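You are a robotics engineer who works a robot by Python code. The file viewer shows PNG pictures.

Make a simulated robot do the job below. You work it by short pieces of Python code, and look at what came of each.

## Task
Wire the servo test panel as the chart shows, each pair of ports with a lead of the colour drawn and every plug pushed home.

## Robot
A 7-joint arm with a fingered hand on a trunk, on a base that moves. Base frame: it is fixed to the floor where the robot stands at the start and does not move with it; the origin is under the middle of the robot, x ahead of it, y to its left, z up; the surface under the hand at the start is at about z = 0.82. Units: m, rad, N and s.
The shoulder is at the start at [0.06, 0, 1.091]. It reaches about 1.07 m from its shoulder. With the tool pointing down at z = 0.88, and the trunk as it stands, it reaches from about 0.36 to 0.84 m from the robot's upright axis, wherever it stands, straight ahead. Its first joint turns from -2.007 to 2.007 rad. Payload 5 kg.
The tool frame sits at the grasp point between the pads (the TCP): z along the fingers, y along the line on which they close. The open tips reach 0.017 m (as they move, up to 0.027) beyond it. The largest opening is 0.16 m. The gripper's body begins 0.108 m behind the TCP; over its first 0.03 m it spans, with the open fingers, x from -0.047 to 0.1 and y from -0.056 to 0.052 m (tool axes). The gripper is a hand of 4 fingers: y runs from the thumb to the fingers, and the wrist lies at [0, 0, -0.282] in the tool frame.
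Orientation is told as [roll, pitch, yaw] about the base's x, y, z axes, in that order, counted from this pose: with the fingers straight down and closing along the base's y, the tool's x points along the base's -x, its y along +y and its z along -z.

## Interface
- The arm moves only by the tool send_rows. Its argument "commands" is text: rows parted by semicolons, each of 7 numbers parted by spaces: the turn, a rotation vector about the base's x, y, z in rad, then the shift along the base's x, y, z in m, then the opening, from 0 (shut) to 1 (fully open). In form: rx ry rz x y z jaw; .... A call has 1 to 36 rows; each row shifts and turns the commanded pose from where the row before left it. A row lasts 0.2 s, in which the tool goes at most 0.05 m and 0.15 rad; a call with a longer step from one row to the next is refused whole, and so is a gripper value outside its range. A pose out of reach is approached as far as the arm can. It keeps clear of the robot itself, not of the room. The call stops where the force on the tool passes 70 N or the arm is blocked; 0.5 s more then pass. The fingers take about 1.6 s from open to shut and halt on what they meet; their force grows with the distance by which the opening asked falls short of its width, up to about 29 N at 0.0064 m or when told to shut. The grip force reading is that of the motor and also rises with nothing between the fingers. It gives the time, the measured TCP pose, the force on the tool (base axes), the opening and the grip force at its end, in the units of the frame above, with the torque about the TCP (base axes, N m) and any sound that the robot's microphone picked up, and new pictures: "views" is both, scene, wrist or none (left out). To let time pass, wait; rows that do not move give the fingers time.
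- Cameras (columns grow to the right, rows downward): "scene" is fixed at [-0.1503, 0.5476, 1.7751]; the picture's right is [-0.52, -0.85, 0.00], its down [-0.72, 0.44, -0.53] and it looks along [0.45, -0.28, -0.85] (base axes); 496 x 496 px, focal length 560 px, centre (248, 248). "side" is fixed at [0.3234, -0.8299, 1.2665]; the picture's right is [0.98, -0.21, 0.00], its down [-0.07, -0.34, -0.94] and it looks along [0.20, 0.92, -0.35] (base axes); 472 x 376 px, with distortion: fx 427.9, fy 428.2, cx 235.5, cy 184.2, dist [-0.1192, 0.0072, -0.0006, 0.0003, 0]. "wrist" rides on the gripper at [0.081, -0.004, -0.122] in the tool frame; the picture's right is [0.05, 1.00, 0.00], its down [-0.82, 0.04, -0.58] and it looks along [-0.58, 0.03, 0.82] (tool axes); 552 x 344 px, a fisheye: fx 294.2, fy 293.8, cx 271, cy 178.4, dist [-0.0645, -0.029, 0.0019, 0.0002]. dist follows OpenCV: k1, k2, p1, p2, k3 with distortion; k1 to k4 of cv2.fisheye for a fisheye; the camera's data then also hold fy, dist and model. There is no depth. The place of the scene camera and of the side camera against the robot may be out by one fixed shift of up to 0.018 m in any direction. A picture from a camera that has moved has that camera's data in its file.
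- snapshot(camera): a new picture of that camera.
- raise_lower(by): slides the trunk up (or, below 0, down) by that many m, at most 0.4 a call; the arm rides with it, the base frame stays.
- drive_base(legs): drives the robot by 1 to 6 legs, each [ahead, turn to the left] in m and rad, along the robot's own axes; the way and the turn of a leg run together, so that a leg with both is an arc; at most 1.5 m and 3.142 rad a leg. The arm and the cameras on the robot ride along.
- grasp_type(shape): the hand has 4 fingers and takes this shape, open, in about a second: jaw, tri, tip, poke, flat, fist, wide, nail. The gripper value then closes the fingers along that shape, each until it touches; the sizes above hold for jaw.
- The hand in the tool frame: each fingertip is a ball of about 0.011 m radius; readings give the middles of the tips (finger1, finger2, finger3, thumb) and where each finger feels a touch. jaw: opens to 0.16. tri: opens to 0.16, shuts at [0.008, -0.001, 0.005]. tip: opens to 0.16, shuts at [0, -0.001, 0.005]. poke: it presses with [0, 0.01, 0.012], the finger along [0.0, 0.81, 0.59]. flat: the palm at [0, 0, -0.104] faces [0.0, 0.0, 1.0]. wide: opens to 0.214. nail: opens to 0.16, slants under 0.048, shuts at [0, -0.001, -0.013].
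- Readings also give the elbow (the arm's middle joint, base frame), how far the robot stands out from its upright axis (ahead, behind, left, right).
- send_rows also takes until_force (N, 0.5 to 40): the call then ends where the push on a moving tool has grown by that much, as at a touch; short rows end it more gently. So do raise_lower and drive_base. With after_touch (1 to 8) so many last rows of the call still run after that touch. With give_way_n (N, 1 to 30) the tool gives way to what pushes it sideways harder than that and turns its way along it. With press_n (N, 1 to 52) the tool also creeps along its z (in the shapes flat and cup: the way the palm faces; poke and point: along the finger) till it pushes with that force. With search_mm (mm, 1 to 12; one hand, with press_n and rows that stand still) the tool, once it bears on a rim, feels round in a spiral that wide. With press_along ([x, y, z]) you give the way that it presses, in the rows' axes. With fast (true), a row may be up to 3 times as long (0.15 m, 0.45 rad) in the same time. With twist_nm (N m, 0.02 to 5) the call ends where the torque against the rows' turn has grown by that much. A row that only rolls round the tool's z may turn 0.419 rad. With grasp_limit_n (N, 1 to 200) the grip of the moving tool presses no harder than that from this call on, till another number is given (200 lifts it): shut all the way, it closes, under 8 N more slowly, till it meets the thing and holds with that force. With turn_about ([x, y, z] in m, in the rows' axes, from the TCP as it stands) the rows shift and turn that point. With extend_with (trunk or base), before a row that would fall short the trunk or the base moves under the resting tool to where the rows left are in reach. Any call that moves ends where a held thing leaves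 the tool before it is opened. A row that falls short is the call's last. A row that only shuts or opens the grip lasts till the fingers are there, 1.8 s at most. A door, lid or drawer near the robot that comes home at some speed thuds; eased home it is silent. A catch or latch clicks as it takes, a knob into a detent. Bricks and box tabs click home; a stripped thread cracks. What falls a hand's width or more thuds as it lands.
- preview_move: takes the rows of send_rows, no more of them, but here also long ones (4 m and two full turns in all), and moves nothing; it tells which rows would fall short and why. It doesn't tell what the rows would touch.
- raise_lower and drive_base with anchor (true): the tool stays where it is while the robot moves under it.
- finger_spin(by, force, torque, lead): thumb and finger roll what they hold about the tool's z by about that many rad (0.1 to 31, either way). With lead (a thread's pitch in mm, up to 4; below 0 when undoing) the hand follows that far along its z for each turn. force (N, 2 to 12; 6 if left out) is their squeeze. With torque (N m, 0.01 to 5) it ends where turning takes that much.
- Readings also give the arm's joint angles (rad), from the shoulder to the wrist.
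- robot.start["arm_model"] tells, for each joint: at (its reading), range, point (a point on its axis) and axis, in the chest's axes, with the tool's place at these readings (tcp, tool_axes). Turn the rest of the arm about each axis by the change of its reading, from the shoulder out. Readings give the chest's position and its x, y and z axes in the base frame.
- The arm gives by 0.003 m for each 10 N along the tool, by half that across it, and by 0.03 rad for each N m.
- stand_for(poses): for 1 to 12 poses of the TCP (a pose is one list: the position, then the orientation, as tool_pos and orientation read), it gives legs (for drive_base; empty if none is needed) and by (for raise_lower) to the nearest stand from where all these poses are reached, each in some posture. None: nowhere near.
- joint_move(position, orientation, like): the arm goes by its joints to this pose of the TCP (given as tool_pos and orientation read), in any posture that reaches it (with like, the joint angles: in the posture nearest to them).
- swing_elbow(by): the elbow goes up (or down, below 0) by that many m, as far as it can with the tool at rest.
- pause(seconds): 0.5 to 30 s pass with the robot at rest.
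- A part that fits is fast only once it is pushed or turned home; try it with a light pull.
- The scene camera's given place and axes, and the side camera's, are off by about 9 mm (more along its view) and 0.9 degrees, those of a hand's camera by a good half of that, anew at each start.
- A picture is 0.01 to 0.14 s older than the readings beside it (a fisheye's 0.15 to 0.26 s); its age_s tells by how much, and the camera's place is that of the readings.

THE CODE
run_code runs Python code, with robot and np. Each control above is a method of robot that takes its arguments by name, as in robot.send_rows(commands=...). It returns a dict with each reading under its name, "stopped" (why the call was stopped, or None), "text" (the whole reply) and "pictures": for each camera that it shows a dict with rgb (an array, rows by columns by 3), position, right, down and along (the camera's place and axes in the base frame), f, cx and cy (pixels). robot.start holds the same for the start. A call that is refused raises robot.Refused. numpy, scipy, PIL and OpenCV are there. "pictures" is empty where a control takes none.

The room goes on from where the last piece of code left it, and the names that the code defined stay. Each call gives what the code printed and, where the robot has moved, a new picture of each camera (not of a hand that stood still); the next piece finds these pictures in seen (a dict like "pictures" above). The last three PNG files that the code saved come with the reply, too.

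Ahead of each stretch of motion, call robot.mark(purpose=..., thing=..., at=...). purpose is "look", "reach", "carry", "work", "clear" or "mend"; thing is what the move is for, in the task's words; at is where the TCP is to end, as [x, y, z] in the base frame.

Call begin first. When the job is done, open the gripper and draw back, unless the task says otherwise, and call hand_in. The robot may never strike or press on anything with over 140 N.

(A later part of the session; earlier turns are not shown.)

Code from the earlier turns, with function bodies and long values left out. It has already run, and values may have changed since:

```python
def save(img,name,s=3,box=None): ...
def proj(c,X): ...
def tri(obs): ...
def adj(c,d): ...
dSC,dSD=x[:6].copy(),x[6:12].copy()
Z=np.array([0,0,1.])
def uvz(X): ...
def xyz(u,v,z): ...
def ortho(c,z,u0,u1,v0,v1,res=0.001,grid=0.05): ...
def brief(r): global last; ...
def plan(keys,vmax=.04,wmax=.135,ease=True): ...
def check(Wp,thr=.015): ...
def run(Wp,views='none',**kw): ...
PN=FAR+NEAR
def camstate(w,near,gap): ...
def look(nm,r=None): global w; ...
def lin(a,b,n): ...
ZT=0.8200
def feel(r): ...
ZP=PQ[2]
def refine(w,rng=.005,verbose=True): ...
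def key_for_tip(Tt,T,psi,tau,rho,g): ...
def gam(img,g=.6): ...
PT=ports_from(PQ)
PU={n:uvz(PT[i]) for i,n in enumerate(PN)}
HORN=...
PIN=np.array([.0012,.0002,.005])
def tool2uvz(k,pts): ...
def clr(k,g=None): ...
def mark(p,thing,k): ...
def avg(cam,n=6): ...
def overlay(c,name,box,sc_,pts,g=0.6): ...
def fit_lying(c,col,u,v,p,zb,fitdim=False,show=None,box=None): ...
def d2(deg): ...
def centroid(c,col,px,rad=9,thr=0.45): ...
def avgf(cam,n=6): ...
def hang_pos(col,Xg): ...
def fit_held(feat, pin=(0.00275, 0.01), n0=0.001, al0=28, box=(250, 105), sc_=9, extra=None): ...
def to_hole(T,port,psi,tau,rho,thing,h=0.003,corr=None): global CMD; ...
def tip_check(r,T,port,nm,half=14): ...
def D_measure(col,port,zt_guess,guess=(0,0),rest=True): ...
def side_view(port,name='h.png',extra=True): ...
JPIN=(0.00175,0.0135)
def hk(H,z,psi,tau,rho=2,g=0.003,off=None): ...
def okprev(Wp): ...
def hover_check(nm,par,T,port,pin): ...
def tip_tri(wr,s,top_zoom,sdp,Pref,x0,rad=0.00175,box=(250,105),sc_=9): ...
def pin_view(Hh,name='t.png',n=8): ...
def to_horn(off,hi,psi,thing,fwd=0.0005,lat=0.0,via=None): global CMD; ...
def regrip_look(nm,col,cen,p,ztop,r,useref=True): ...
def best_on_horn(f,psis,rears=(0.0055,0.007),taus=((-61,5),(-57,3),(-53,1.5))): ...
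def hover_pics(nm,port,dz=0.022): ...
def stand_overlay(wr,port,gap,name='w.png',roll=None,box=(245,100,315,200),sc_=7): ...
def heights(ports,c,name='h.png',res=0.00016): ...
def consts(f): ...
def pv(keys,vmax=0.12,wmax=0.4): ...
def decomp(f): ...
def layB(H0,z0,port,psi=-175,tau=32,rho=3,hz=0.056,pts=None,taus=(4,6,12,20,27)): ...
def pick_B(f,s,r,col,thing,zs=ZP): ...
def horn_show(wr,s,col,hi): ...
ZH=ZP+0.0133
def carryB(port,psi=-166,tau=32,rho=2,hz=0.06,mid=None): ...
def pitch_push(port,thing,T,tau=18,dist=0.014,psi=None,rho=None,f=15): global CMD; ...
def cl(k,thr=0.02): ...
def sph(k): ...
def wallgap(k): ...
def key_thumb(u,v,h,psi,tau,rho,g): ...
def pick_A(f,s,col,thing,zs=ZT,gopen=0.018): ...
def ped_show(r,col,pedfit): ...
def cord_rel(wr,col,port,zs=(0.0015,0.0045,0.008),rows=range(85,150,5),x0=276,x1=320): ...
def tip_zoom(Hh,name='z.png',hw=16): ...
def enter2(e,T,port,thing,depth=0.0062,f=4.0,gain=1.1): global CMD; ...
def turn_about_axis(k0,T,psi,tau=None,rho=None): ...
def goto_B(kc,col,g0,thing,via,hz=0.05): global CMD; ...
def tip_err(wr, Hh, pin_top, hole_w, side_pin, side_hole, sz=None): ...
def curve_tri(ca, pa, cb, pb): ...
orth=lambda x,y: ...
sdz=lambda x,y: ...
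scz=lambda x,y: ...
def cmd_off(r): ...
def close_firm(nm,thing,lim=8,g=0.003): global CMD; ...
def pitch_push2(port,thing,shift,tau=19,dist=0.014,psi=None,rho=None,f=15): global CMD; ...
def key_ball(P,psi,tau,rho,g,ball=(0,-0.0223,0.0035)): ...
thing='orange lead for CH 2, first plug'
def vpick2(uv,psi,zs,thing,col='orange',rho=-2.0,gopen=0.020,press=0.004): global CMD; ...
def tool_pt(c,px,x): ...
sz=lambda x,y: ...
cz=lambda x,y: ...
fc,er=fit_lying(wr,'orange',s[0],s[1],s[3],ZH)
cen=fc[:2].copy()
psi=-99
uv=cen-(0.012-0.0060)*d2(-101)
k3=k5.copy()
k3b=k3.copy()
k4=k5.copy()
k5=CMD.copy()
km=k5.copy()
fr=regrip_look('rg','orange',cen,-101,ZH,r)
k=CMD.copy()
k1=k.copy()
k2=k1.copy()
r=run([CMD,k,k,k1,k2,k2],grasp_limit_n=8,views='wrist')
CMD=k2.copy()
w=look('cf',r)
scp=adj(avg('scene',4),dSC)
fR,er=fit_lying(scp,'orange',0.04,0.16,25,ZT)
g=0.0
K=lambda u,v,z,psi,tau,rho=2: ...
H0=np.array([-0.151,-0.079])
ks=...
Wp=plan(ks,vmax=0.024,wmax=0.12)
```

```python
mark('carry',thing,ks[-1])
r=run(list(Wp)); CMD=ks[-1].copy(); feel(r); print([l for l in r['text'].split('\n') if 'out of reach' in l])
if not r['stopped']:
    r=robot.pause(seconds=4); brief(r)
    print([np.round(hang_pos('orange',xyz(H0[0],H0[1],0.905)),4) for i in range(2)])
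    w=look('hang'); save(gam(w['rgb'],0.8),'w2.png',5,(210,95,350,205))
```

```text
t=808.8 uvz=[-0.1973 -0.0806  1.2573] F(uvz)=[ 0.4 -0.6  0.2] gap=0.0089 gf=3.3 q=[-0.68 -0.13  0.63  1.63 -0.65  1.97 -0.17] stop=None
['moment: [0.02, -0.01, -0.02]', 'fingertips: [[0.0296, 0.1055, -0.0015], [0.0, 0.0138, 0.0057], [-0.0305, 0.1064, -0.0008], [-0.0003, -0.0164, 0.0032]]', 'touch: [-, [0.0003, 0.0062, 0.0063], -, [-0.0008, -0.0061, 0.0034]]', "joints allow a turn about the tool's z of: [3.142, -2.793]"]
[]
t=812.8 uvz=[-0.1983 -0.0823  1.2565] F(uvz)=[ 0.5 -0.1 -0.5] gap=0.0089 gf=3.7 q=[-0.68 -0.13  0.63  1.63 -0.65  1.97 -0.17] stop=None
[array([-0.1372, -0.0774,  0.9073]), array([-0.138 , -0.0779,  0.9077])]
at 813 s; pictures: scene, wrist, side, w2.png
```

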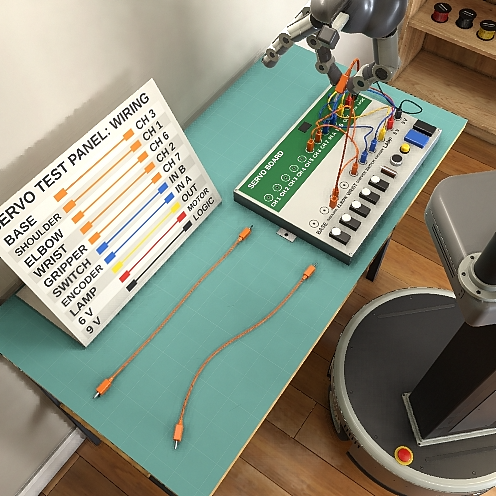

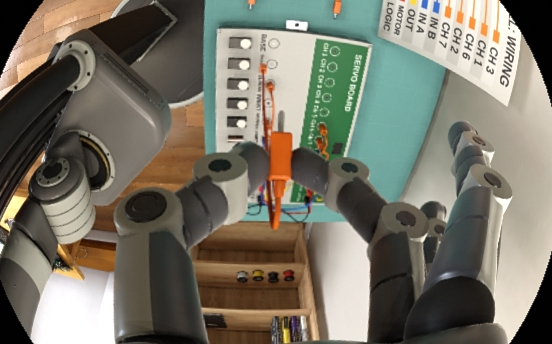

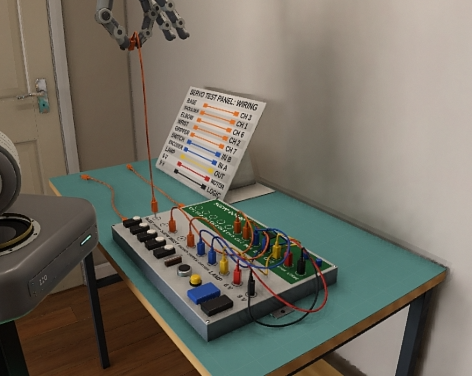

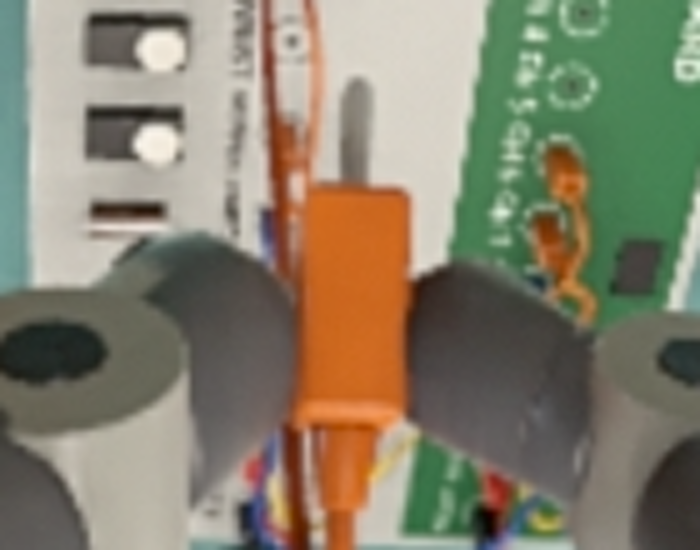

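```python
sdp=adj(avgf('side',2),dSD); ca=centroid(sdp,'orange',np.array([154,205.]),7); cb=centroid(w,'orange',np.array([263,70.]),4); print(ca,cb)
X=tri([(sdp,ca),(w,cb)]); print(uvz(X),proj(sdp,X),proj(w,X))
save(gam(np.clip(sdp['rgb'],0,255).astype(np.uint8),0.8),'d.png',10,(125,175,195,245)); save(gam(w['rgb'],0.8),'w.png',10,(230,35,310,115))
```

```text
[152.4928 205.0588] [262.7928  69.063 ]
[-0.1413 -0.0798  0.9067] [[153.1796 204.8937]] [[261.9485  68.6966]]
at 814 s; pictures: d.png, w.png
```

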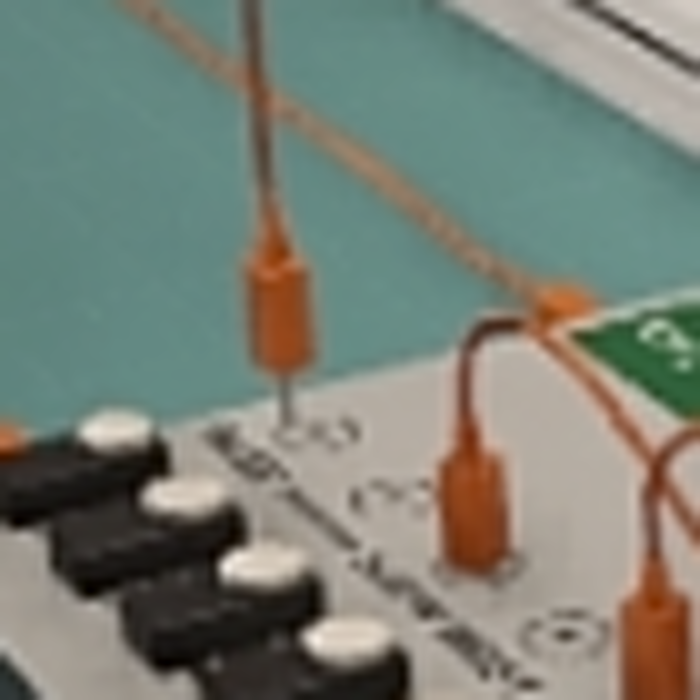

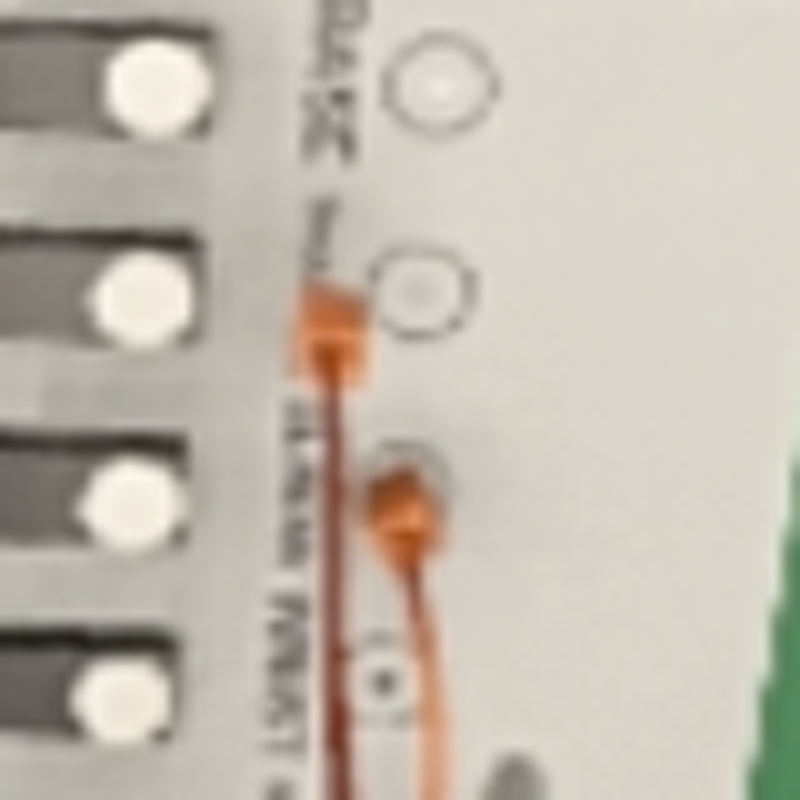

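```python
z0=1.228; Hs=[((-0.172,-0.073),0,-178,4),((-0.172,-0.028),-0.021,-178,6),((-0.160,0.03),-0.065,-180,12),((-0.11,0.045),-0.125,-185,20),((-0.045,0.026),-0.195,-192,27),((-0.062,0.018),-0.245,-198,32)]
pu=PU['CH2']; kh=np.array([pu[0],pu[1],ZP+0.054,-202,36,2,g]); km=kh.copy(); km[2]+=0.03; km[:2]+=np.array([0.010,-0.008]); km[4]=35
ks=[CMD.copy()]+[hk(H,z0+dz,psi,tau,g=g) for H,dz,psi,tau in Hs]+[km,kh]
print(np.round(ks,3))
Wp=plan(ks,vmax=0.018,wmax=0.1); check(Wp,0.025); ok=okprev(Wp)
if ok:
    mark('carry',thing,ks[-1])
    r=run(list(Wp)+[ks[-1]]*2,views='wrist'); CMD=ks[-1].copy(); feel(r)
    w,wr,s,sdp=hover_pics('hv2','CH2')
    scp=adj(avg('scene',3),dSC); save(ortho(scp,ZP+0.003,-0.23,0.15,-0.16,0.14,0.0005),'s.png',1)
```

```text
[[  -0.199   -0.081    1.252 -178.       4.       2.       0.   ]
 [  -0.22    -0.075    1.228 -178.       4.       2.       0.   ]
 [  -0.219   -0.03     1.207 -178.       6.       2.       0.   ]
 [  -0.204    0.03     1.163 -180.      12.       2.       0.   ]
 [  -0.149    0.048    1.103 -185.      20.       2.       0.   ]
 [  -0.079    0.033    1.033 -192.      27.       2.       0.   ]
 [  -0.092    0.028    0.983 -198.      32.       2.       0.   ]
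 [  -0.132    0.046    0.94  -202.      35.       2.       0.   ]
 [  -0.142    0.054    0.91  -202.      36.       2.       0.   ]]
rows 30 tight: {}
every row is in reach
t=820.5 uvz=[-0.1441  0.0536  0.9156] F(uvz)=[ 0.9 -0.8  0.1] gap=0.0103 gf=3.5 q=[-1.    0.74  0.46  1.57 -1.21  1.81  0.72] stop=None
['moment: [0.01, -0.01, 0.0]', 'fingertips: [[0.0297, 0.1063, -0.0025], [0.0, 0.0138, 0.0057], [-0.0298, 0.1059, -0.001], [-0.0003, -0.0164, 0.0032]]', 'touch: [-, [0.0, 0.0066, 0.0052], -, [-0.0001, -0.0057, 0.0039]]', "joints allow a turn about the tool's z of: [2.443, -3.665]"]
rings ['CH1', 'CH2', 'CH3', 'CH4', 'CH5', 'BASE', 'ELBOW'] d [-0.8 -1.   1.   1.  -6.1  0.6] rms 0.10
[  -0.1421    0.0533    0.9114 -201.9152   35.9996    2.4913    0.    ] [  -0.1421    0.0532    0.9109 -201.9782   35.9585    2.3195    0.0103]
side axis [0.51 0.86] centre col 740 12.5 px/mm; z=0 at row 735
at 821 s; pictures: scene, wrist, side, w.png, s.png
```

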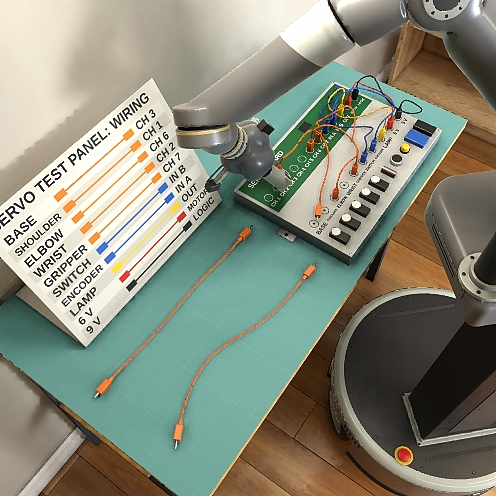

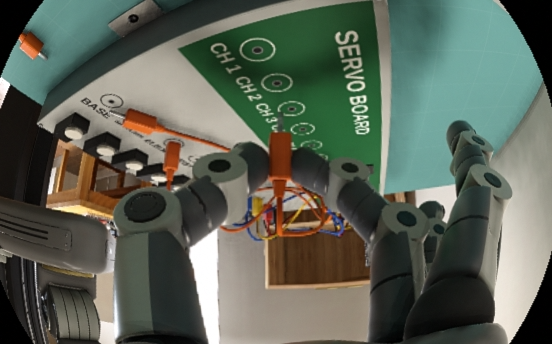

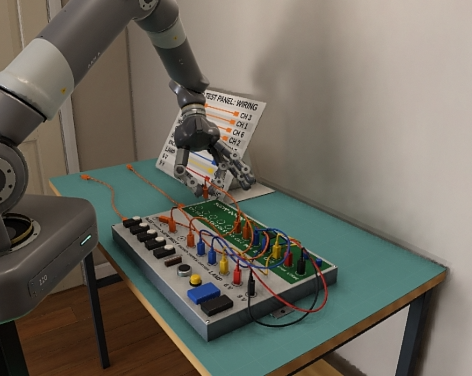

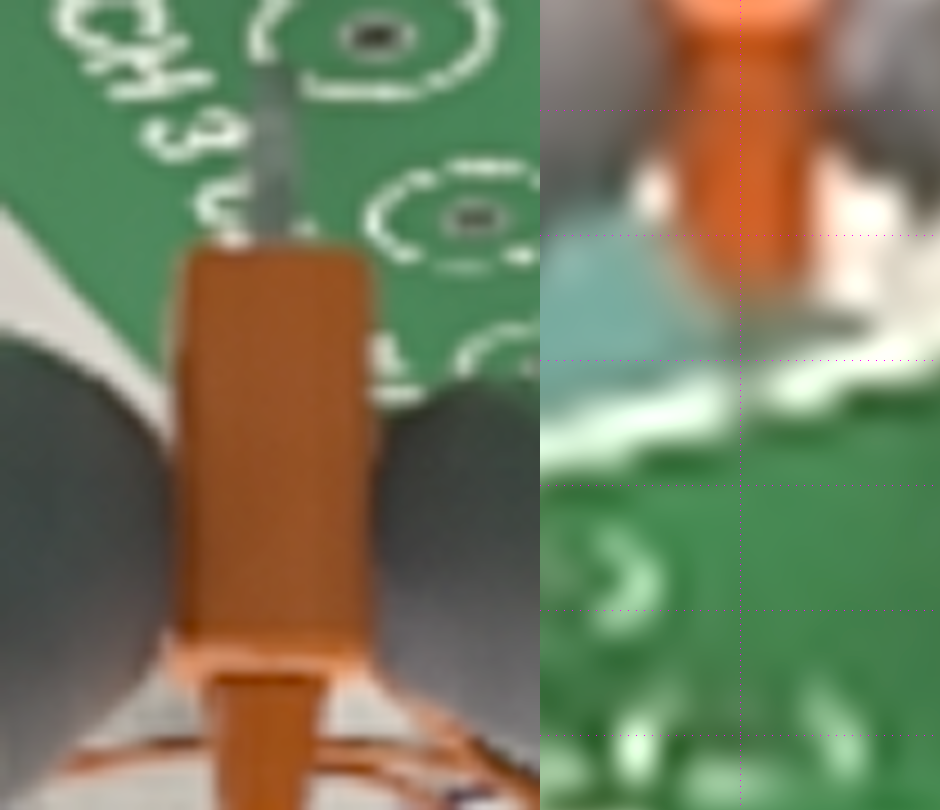

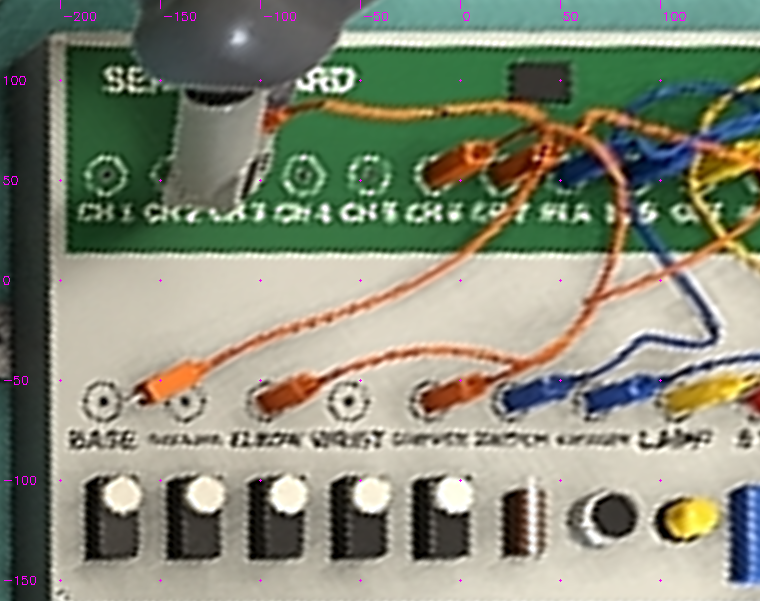

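```python
save(gam(np.clip(sdp['rgb'],0,255).astype(np.uint8),0.8),'d.png',8,(145,160,285,265))
save(gam(scp['rgb'],0.9),'s.png',8,(260,100,380,225))
Hh=PT[PN.index('CH2')]
par,Tf=fit_held(dict(tip=(274,62),fl=(188,245),fr=(368,252),rl=(172,652),rr=(372,655)),pin=JPIN,n0=0.0015,al0=42)
for x0 in(0.0,0.0007): T=tip_tri(wr,s,(274,62),sdp,Hh+0.026*Z,x0)
```

```text
par [ 3.4  0.4  2.9 48.8 -0.9 -0.1] sd [0.4 0.2 0.7 1.  0.4 1.9] tip [0.0226 0.     0.0197] res [-0.6 -0.  -1.   1.4  0.9  1.   1.2 -1.1 -1.1 -0.6 -1.5  1.1 -0. ]
tip [-0.1468  0.0566  0.8819] rel ref [-4.9  2.9 -0.6] T [0.0219 0.     0.0206] len 30.0 ang 46.7
tip [-0.1439  0.0557  0.8801] rel ref [-2.   2.  -2.3] T [0.0205 0.0002 0.0238] len 31.4 ang 40.8
at 821 s; pictures: d.png, s.png
```

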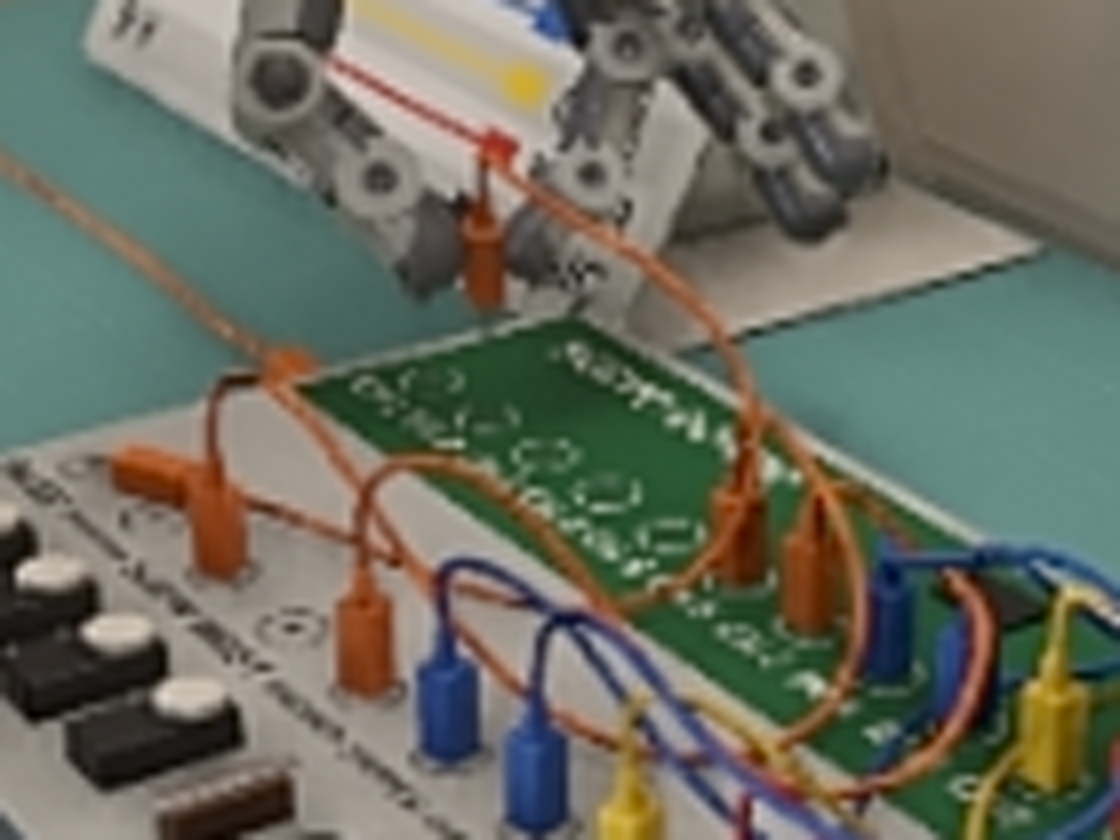

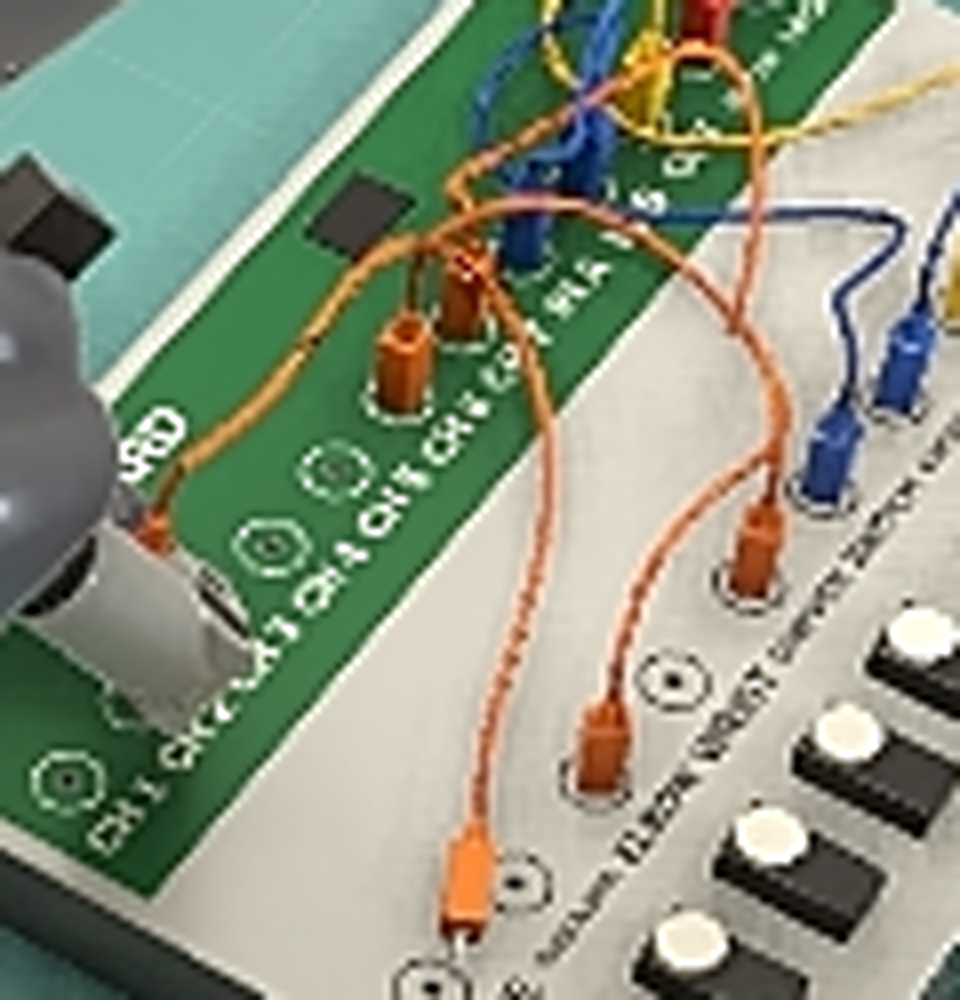

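```python
T=np.array([0.0219,0.0,0.0206])
kk=key_for_tip(T,Hh+0.003*Z,-200,45,2,CMD[6]); k2=kk.copy(); k2[2]-=0.01; print(cl(k2,0.015))
if okprev(plan([CMD,kk,k2],vmax=0.012,wmax=0.1)):
    r=to_hole(T,'CH2',-200,45,2,thing,corr=np.array([-0.0002,0.0003,-0.0003])); feel(r)
    w,wr,s,E=tip_check(r,T,'CH2','tc2'); tip_zoom(Hh)
```

```text
{'fing/panel': 14, 'thumb/panel': 13, 'sp1/panel': 15}
every row is in reach
t=822.0 uvz=[-0.1435  0.0531  0.8946] F(uvz)=[-0.6 -0.2  0.1] gap=0.0103 gf=3.7 q=[-1.11  0.86  0.37  1.48 -1.32  1.96  0.65] stop=None
['moment: [0.02, -0.02, 0.02]', 'fingertips: [[0.0297, 0.1063, -0.0025], [0.0, 0.0138, 0.0057], [-0.0298, 0.1059, -0.001], [-0.0003, -0.0164, 0.0032]]', 'touch: [-, [0.0004, 0.0062, 0.0054], -, [-0.0003, -0.0068, 0.0041]]', "joints allow a turn about the tool's z of: [2.443, -3.665]"]
rings ['CH1', 'CH2', 'CH3', 'CH4', 'BASE'] d [-0.4 -0.6  0.2 -2.5 -3.4 -2.6] rms 0.26
state [  -0.1411    0.0529    0.8904 -199.9093   45.2828    2.4186    0.    ] tip err mm [0.5 0.7 3.9]
hole px [302 183] side axis [0.51 0.86] 18 px/mm centre col 864
at 822 s; pictures: scene, wrist, side, t.png, z.png
```

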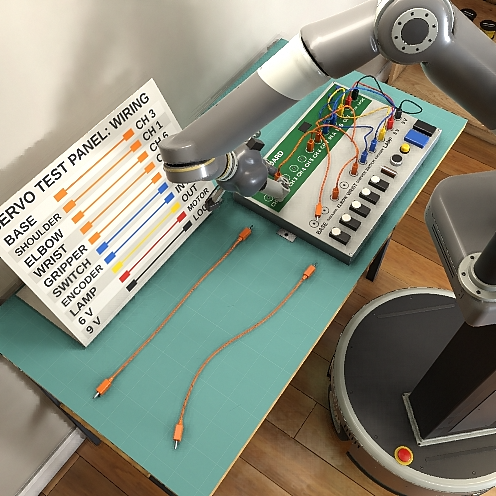

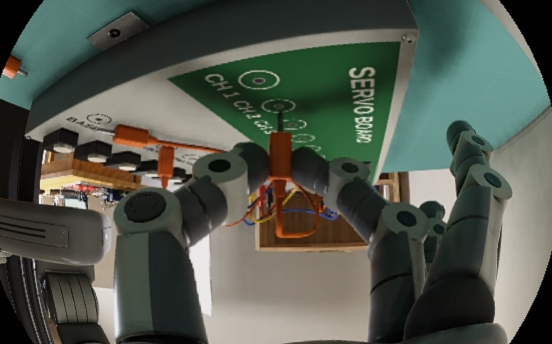

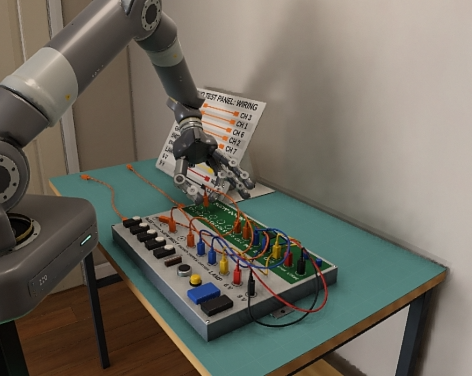

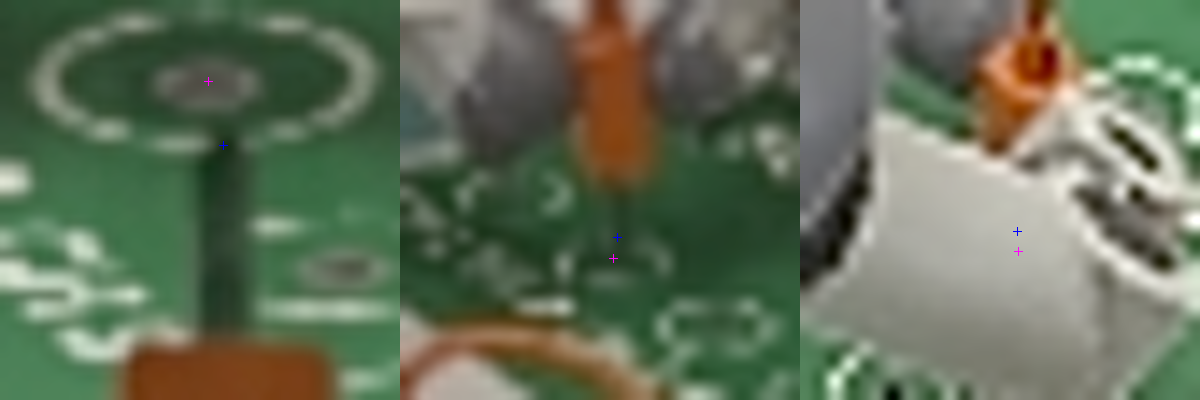

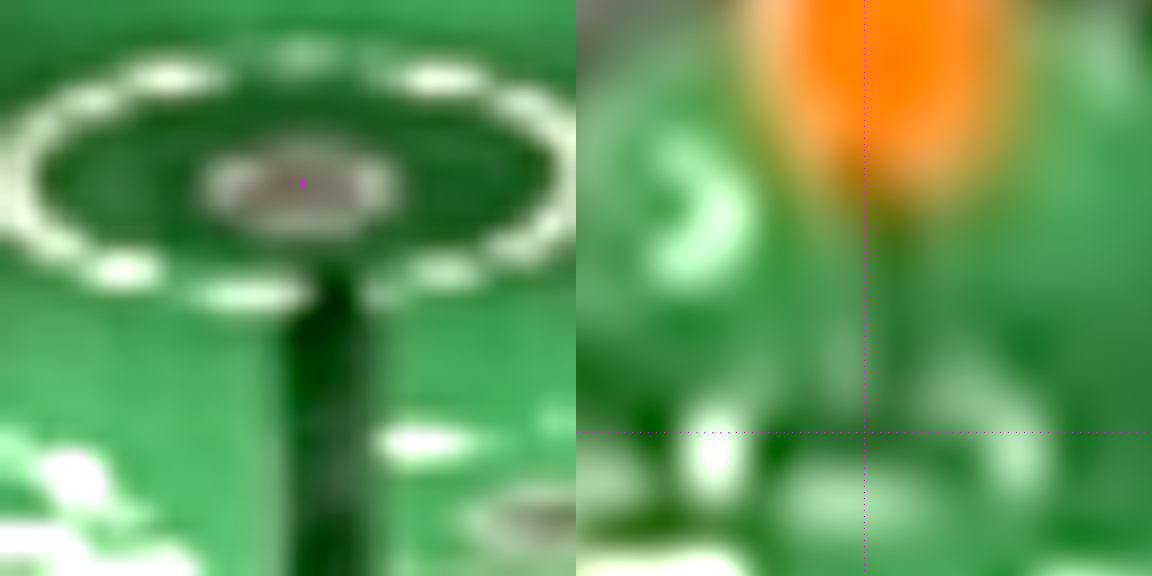

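```python
ax=np.array([np.sin(np.radians(48)),0,np.cos(np.radians(48))]); up=np.array([ax[2],0,-ax[0]])
tipT=T+PIN; rear=tipT-0.0375*ax; front=tipT-0.0135*ax
pts=[rear+a*0.006*up+b*0.006*np.array([0,1,0]) for a in(-1,1) for b in(-1,1)]+[rear-0.012*ax]+[front+a*0.006*up+b*0.006*np.array([0,1,0]) for a in(-1,1) for b in(-1,1)]+[tipT]
X=[xyz(*p) for p in tool2uvz(s,pts)]
sc_a=adj(avgf('scene',8),dSC); sc_a['rgb']=np.clip(sc_a['rgb'],0,255).astype(np.uint8)
q=proj(sc_a,X[0])[0].astype(int); overlay(sc_a,'s.png',(q[0]-22,q[1]-16,q[0]+22,q[1]+24),18,X+[PT[PN.index('CH3')],PT[PN.index('CH1')]],0.9)
sd_a=adj(avgf('side',8),dSD); sd_a['rgb']=np.clip(sd_a['rgb'],0,255).astype(np.uint8)
q=proj(sd_a,X[0])[0].astype(int); overlay(sd_a,'d.png',(q[0]-18,q[1]-12,q[0]+22,q[1]+28),18,X+[PT[PN.index('CH3')],PT[PN.index('CH1')],Hh],0.7)
```

```text
at 822 s; pictures: s.png, d.png
```

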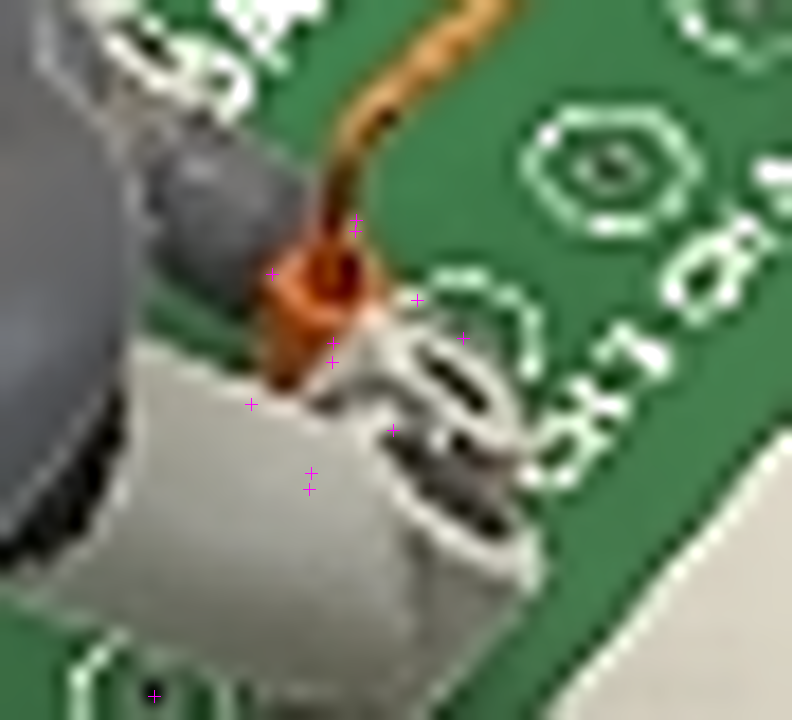

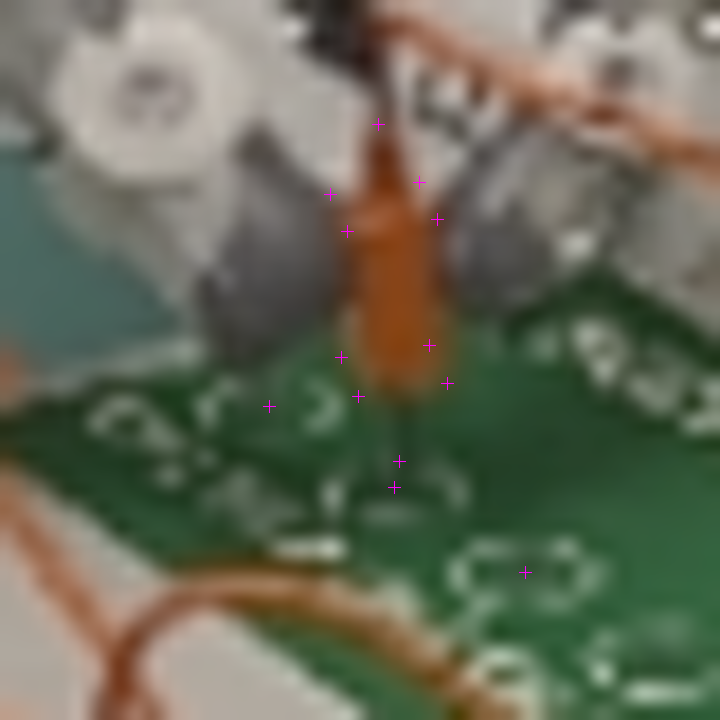

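```python
E=np.r_[0.0009*d2(70)+0.0003*d2(160),0.003]
r,w,wr,s,dep=enter2(E,T,'CH2',thing,depth=0.0068,f=3.5,gain=1.05); print(s,CMD)
```

```text
t=824.3 uvz=[-0.146   0.0524  0.8891] F(uvz)=[-0.1  0.1  0.2] gap=0.0092 gf=5.5 q=[-1.1   0.87  0.39  1.49 -1.34  1.96  0.66] stop=stopped in row 9: the force on the tool changed by as much as was asked; the commanded pose now lies on the row's line, as far along as the tool got
rings ['CH1', 'CH2', 'CH3', 'CH4', 'BASE'] d [-2.1 -1.   1.  -0.3 -5.1 -0.6] rms 0.28
tip depth mm 0.1 []
['moment: [0.01, 0.0, 0.01]', 'fingertips: [[0.0305, 0.1004, 0.0029], [-0.0002, 0.0135, 0.0049], [-0.0307, 0.1003, 0.0025], [0.0, -0.0158, 0.0047]]', 'touch: [-, [-0.0006, 0.0062, 0.0056], -, [0.0004, -0.0068, 0.0044]]', "joints allow a turn about the tool's z of: [2.443, -3.665]"]
[  -0.1425    0.0519    0.8864 -199.7285   45.1131    2.4917    0.    ] [  -0.1416    0.0517    0.8847 -200.       45.        2.        0.    ]
at 824 s; pictures: scene, wrist, side, w.png
```

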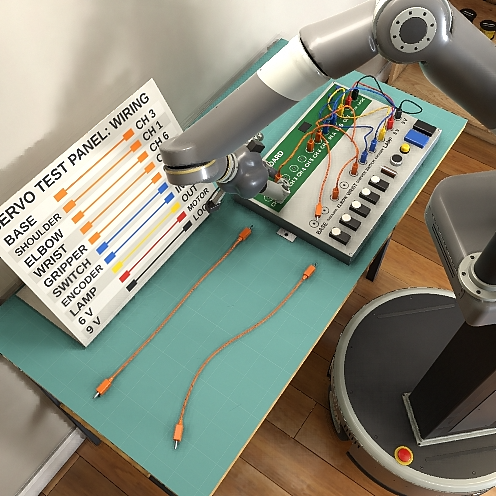

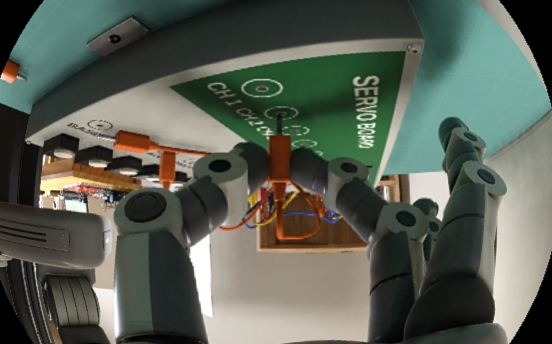

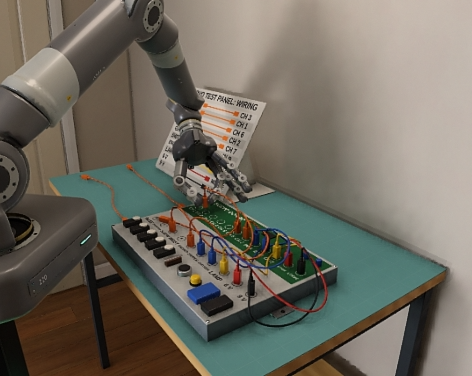

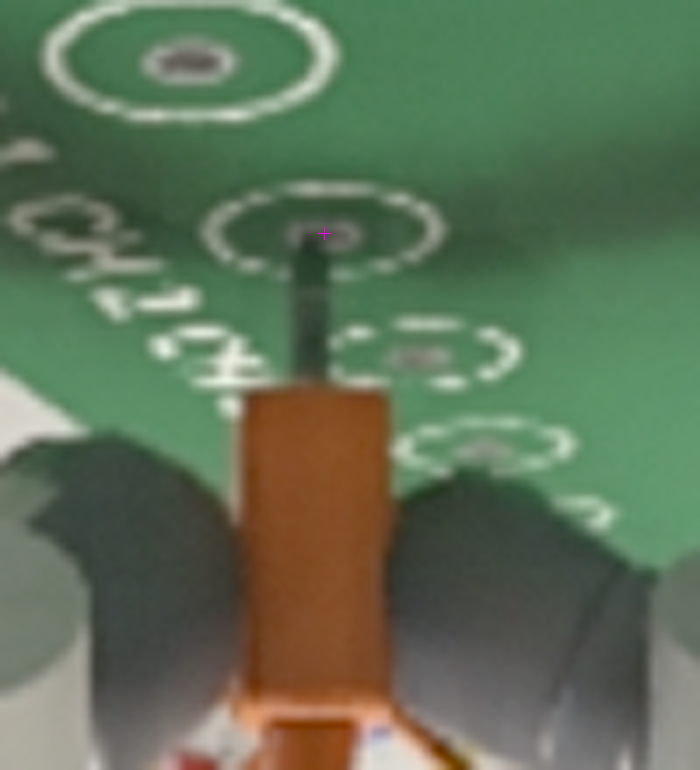

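```python
CMD[2]+=cmd_off(r)[2]
k1=CMD.copy(); k1[2]+=0.0015; k2=k1.copy(); k2[:2]+=0.0010*d2(70)-0.0003*d2(160)
mark('mend',thing,k2)
r=run([CMD,k1,k2,k2,k2],views='wrist'); CMD=k2.copy()
w=look('tc2b',r); wr,ob=refine(w); s=camstate(wr,CMD[3],CMD[6]); print(s,CMD); tip_zoom(Hh)
```

```text
t=825.2 uvz=[-0.144   0.0517  0.8918] F(uvz)=[ 0.6  0.4 -0.2] gap=0.0086 gf=3.5 q=[-1.1   0.86  0.39  1.49 -1.34  1.96  0.66] stop=None
rings ['CH1', 'CH2', 'CH3', 'CH4', 'BASE'] d [-1.3  0.6  0.3 -1.  -2.   1.3] rms 0.22
[  -0.1411    0.0518    0.8882 -199.7585   45.1241    2.4783    0.    ] [  -0.141     0.0526    0.8877 -200.       45.        2.        0.    ]
hole px [299 188] side axis [0.51 0.86] 18 px/mm centre col 864
at 825 s; pictures: scene, wrist, side, z.png
```

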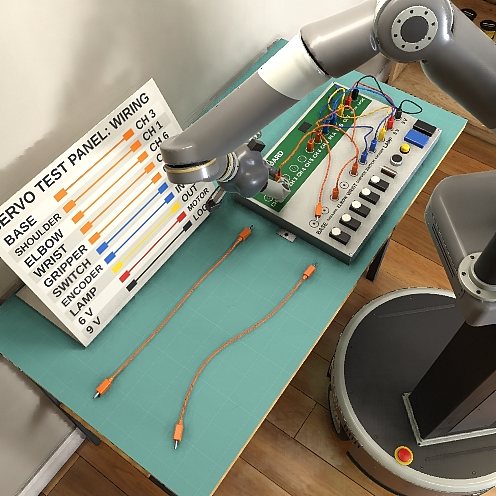

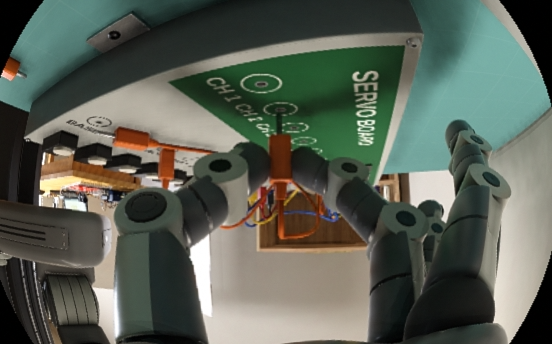

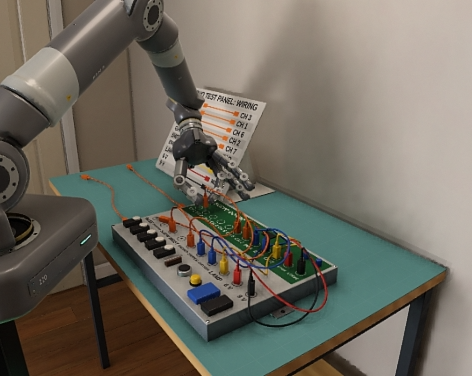

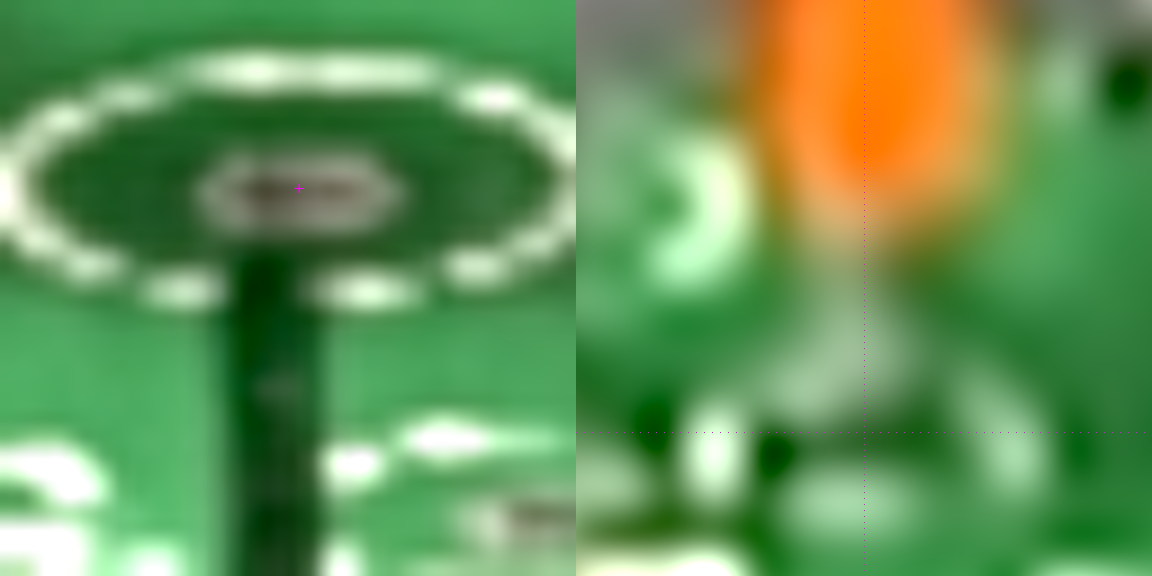

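```python
k2=CMD.copy(); k2[:2]+=0.0010*d2(70); k2[2]-=0.0016
mark('mend',thing,k2)
r=run([CMD,k2,k2,k2],views='wrist'); CMD=k2.copy(); feel(r)
w=look('tc2c',r); wr,ob=refine(w); s=camstate(wr,CMD[3],CMD[6]); print(s,CMD); tip_zoom(Hh)
```

```text
t=825.9 uvz=[-0.143   0.0543  0.8907] F(uvz)=[ 0.5  0.3 -0.2] gap=0.0086 gf=3.6 q=[-1.1   0.87  0.39  1.48 -1.34  1.96  0.66] stop=None
['moment: [-0.03, 0.0, -0.02]', 'fingertips: [[0.0292, 0.1071, -0.0022], [0.0007, 0.0136, 0.0064], [-0.0289, 0.1065, -0.0009], [0.0, -0.0158, 0.0047]]', 'touch: [-, [0.0, 0.0065, 0.005], -, [-0.0002, -0.0053, 0.0038]]', "joints allow a turn about the tool's z of: [2.443, -3.665]"]
rings ['CH1', 'CH2', 'CH4', 'BASE'] d [-0.6  0.2  0.2 -2.  -1.9 -4. ] rms 0.15
[  -0.1406    0.0535    0.8867 -199.9689   45.1907    2.3853    0.    ] [  -0.1407    0.0535    0.8861 -200.       45.        2.        0.    ]
hole px [301 180] side axis [0.51 0.86] 18 px/mm centre col 864
at 826 s; pictures: scene, wrist, side, z.png
```

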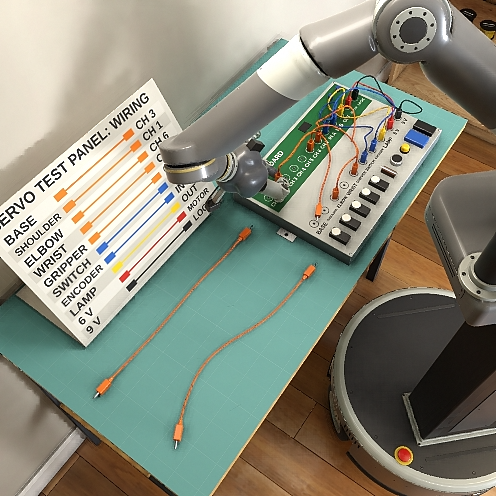

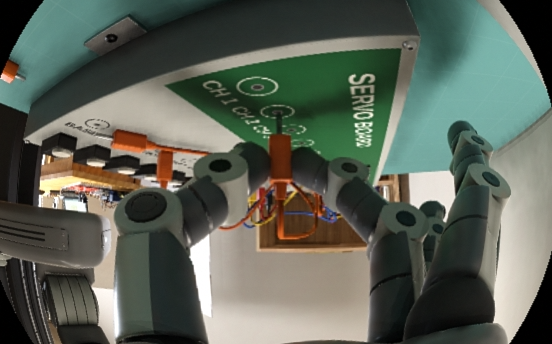

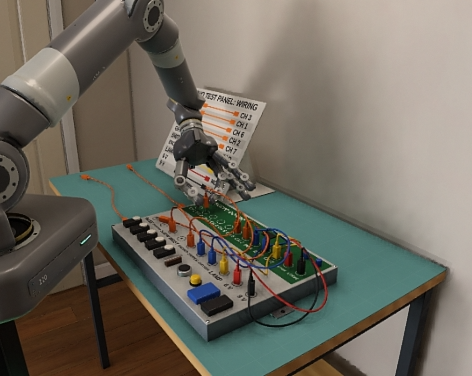

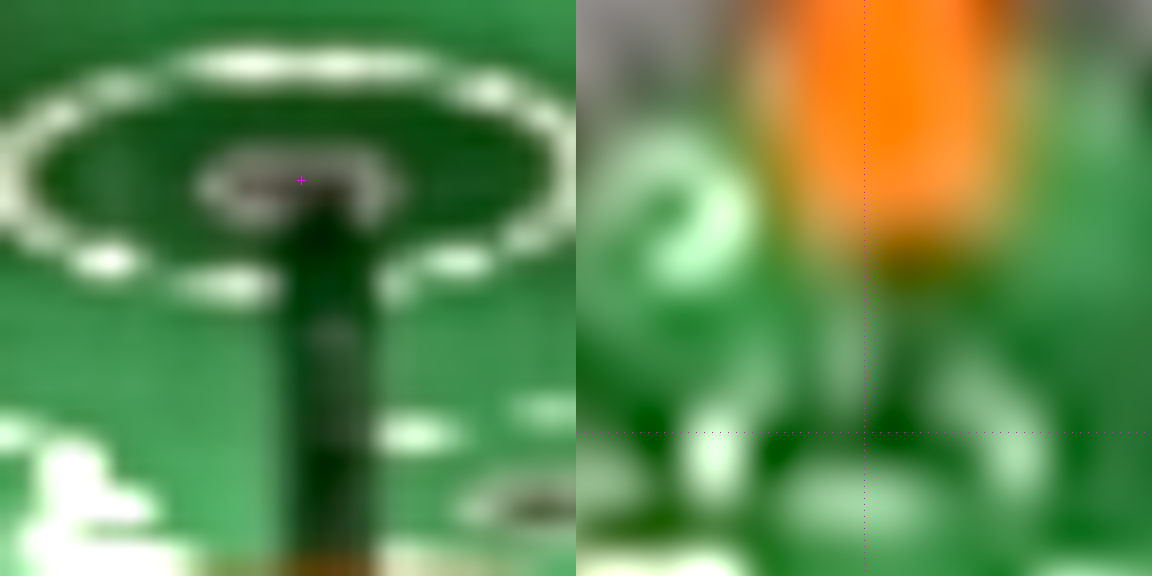

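```python
k1=CMD.copy(); k1[:2]-=0.0009*d2(70); k1[2]-=0.0008; k2=k1.copy(); k2[2]-=0.0062
mark('work',thing,k2)
r=run([CMD,k1,k1]+list(lin(k1,k2,7))[1:],until_force=3.5); CMD=k2.copy(); feel(r)
if r['stopped']: CMD[2]+=cmd_off(r)[2]
w=look('in2'); wr,ob=refine(w); s=camstate(wr,CMD[3],CMD[6]); print(s,CMD,(s[2]-ZP)*1000)
overlay(wr,'w.png',(235,80,335,190),7,[Hh],0.6)
```

```text
t=827.5 uvz=[-0.1433  0.0537  0.8901] F(uvz)=[-1.  -0.6 -0.2] gap=0.0082 gf=4.0 q=[-1.1   0.87  0.39  1.49 -1.34  1.96  0.66] stop=stopped in row 5: the force on the tool changed by as much as was asked; the commanded pose now lies on the row's line, as far along as the tool got
['moment: [-0.03, 0.0, 0.0]', 'fingertips: [[0.0304, 0.1077, -0.0014], [-0.0005, 0.013, 0.0058], [-0.0303, 0.1066, -0.0008], [0.0, -0.0158, 0.0047]]', 'touch: [-, [0.0, 0.0074, 0.0056], -, [0.0002, -0.0051, 0.0039]]', "joints allow a turn about the tool's z of: [2.443, -3.665]"]
rings ['CH1', 'CH2', 'CH4', 'BASE'] d [ 0.  -0.1  0.  -2.  -3.6 -0.8] rms 0.11
[  -0.1409    0.0527    0.8858 -199.8419   45.2302    2.4185    0.    ] [  -0.141     0.0527    0.8849 -200.       45.        2.        0.    ] 29.38113343907933
at 827 s; pictures: scene, wrist, side, w.png
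```

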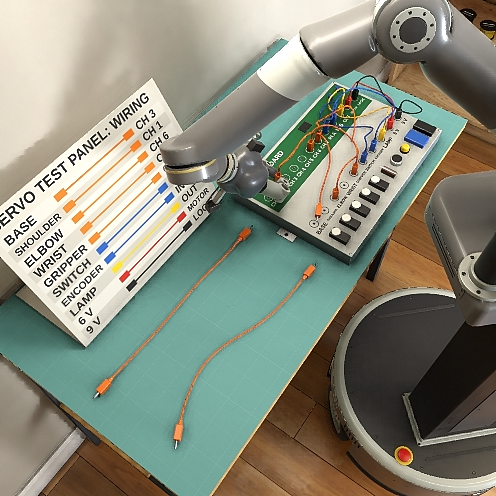

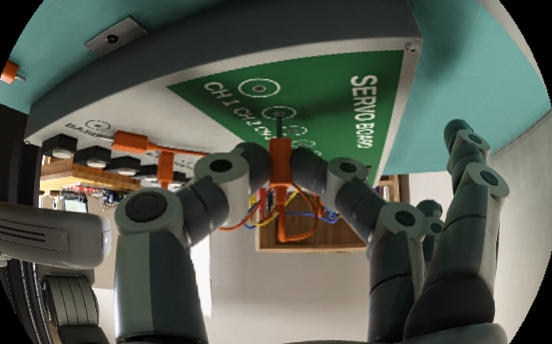

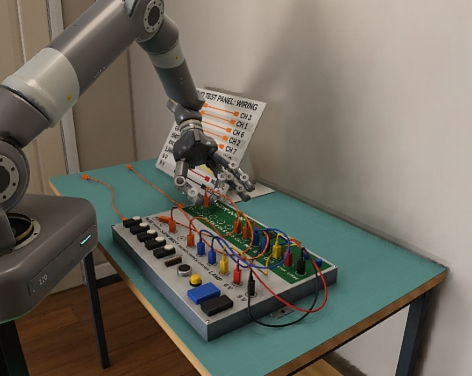

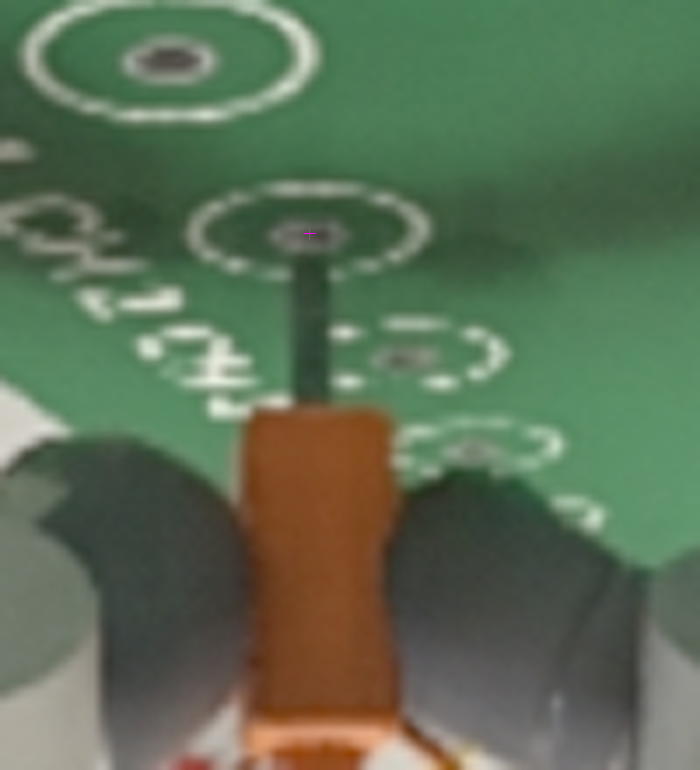

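```python
T=np.array([0.0219,0.0,0.0206])-0.0031*ax
print('tip by state',(tool2uvz(s,[T+PIN])[0]-uvz(Hh))*1000)
tip_zoom(Hh)
tipT=T+PIN; rear=tipT-0.0375*ax; front=tipT-0.0135*ax
pts=[rear+a*0.0055*up+b*0.0055*np.array([0,1,0]) for a in(-1,1) for b in(-1,1)]+[front+a*0.0055*up+b*0.0055*np.array([0,1,0]) for a in(-1,1) for b in(-1,1)]+[tipT]
X=[xyz(*p) for p in tool2uvz(s,pts)]
sc_a=adj(avgf('scene',8),dSC); sc_a['rgb']=np.clip(sc_a['rgb'],0,255).astype(np.uint8)
q=proj(sc_a,X[0])[0].astype(int); overlay(sc_a,'s.png',(q[0]-22,q[1]-16,q[0]+22,q[1]+24),18,X+[PT[PN.index('CH3')],PT[PN.index('CH1')],PT[PN.index('CH4')]],0.9)
overlay(wr,'w.png',(255,100,305,195),9,X+[Hh],0.6)
```

```text
tip by state [0.7741 0.2894 2.446 ]
hole px [291 185] side axis [0.51 0.86] 18 px/mm centre col 864
at 827 s; pictures: z.png, s.png, w.png
```

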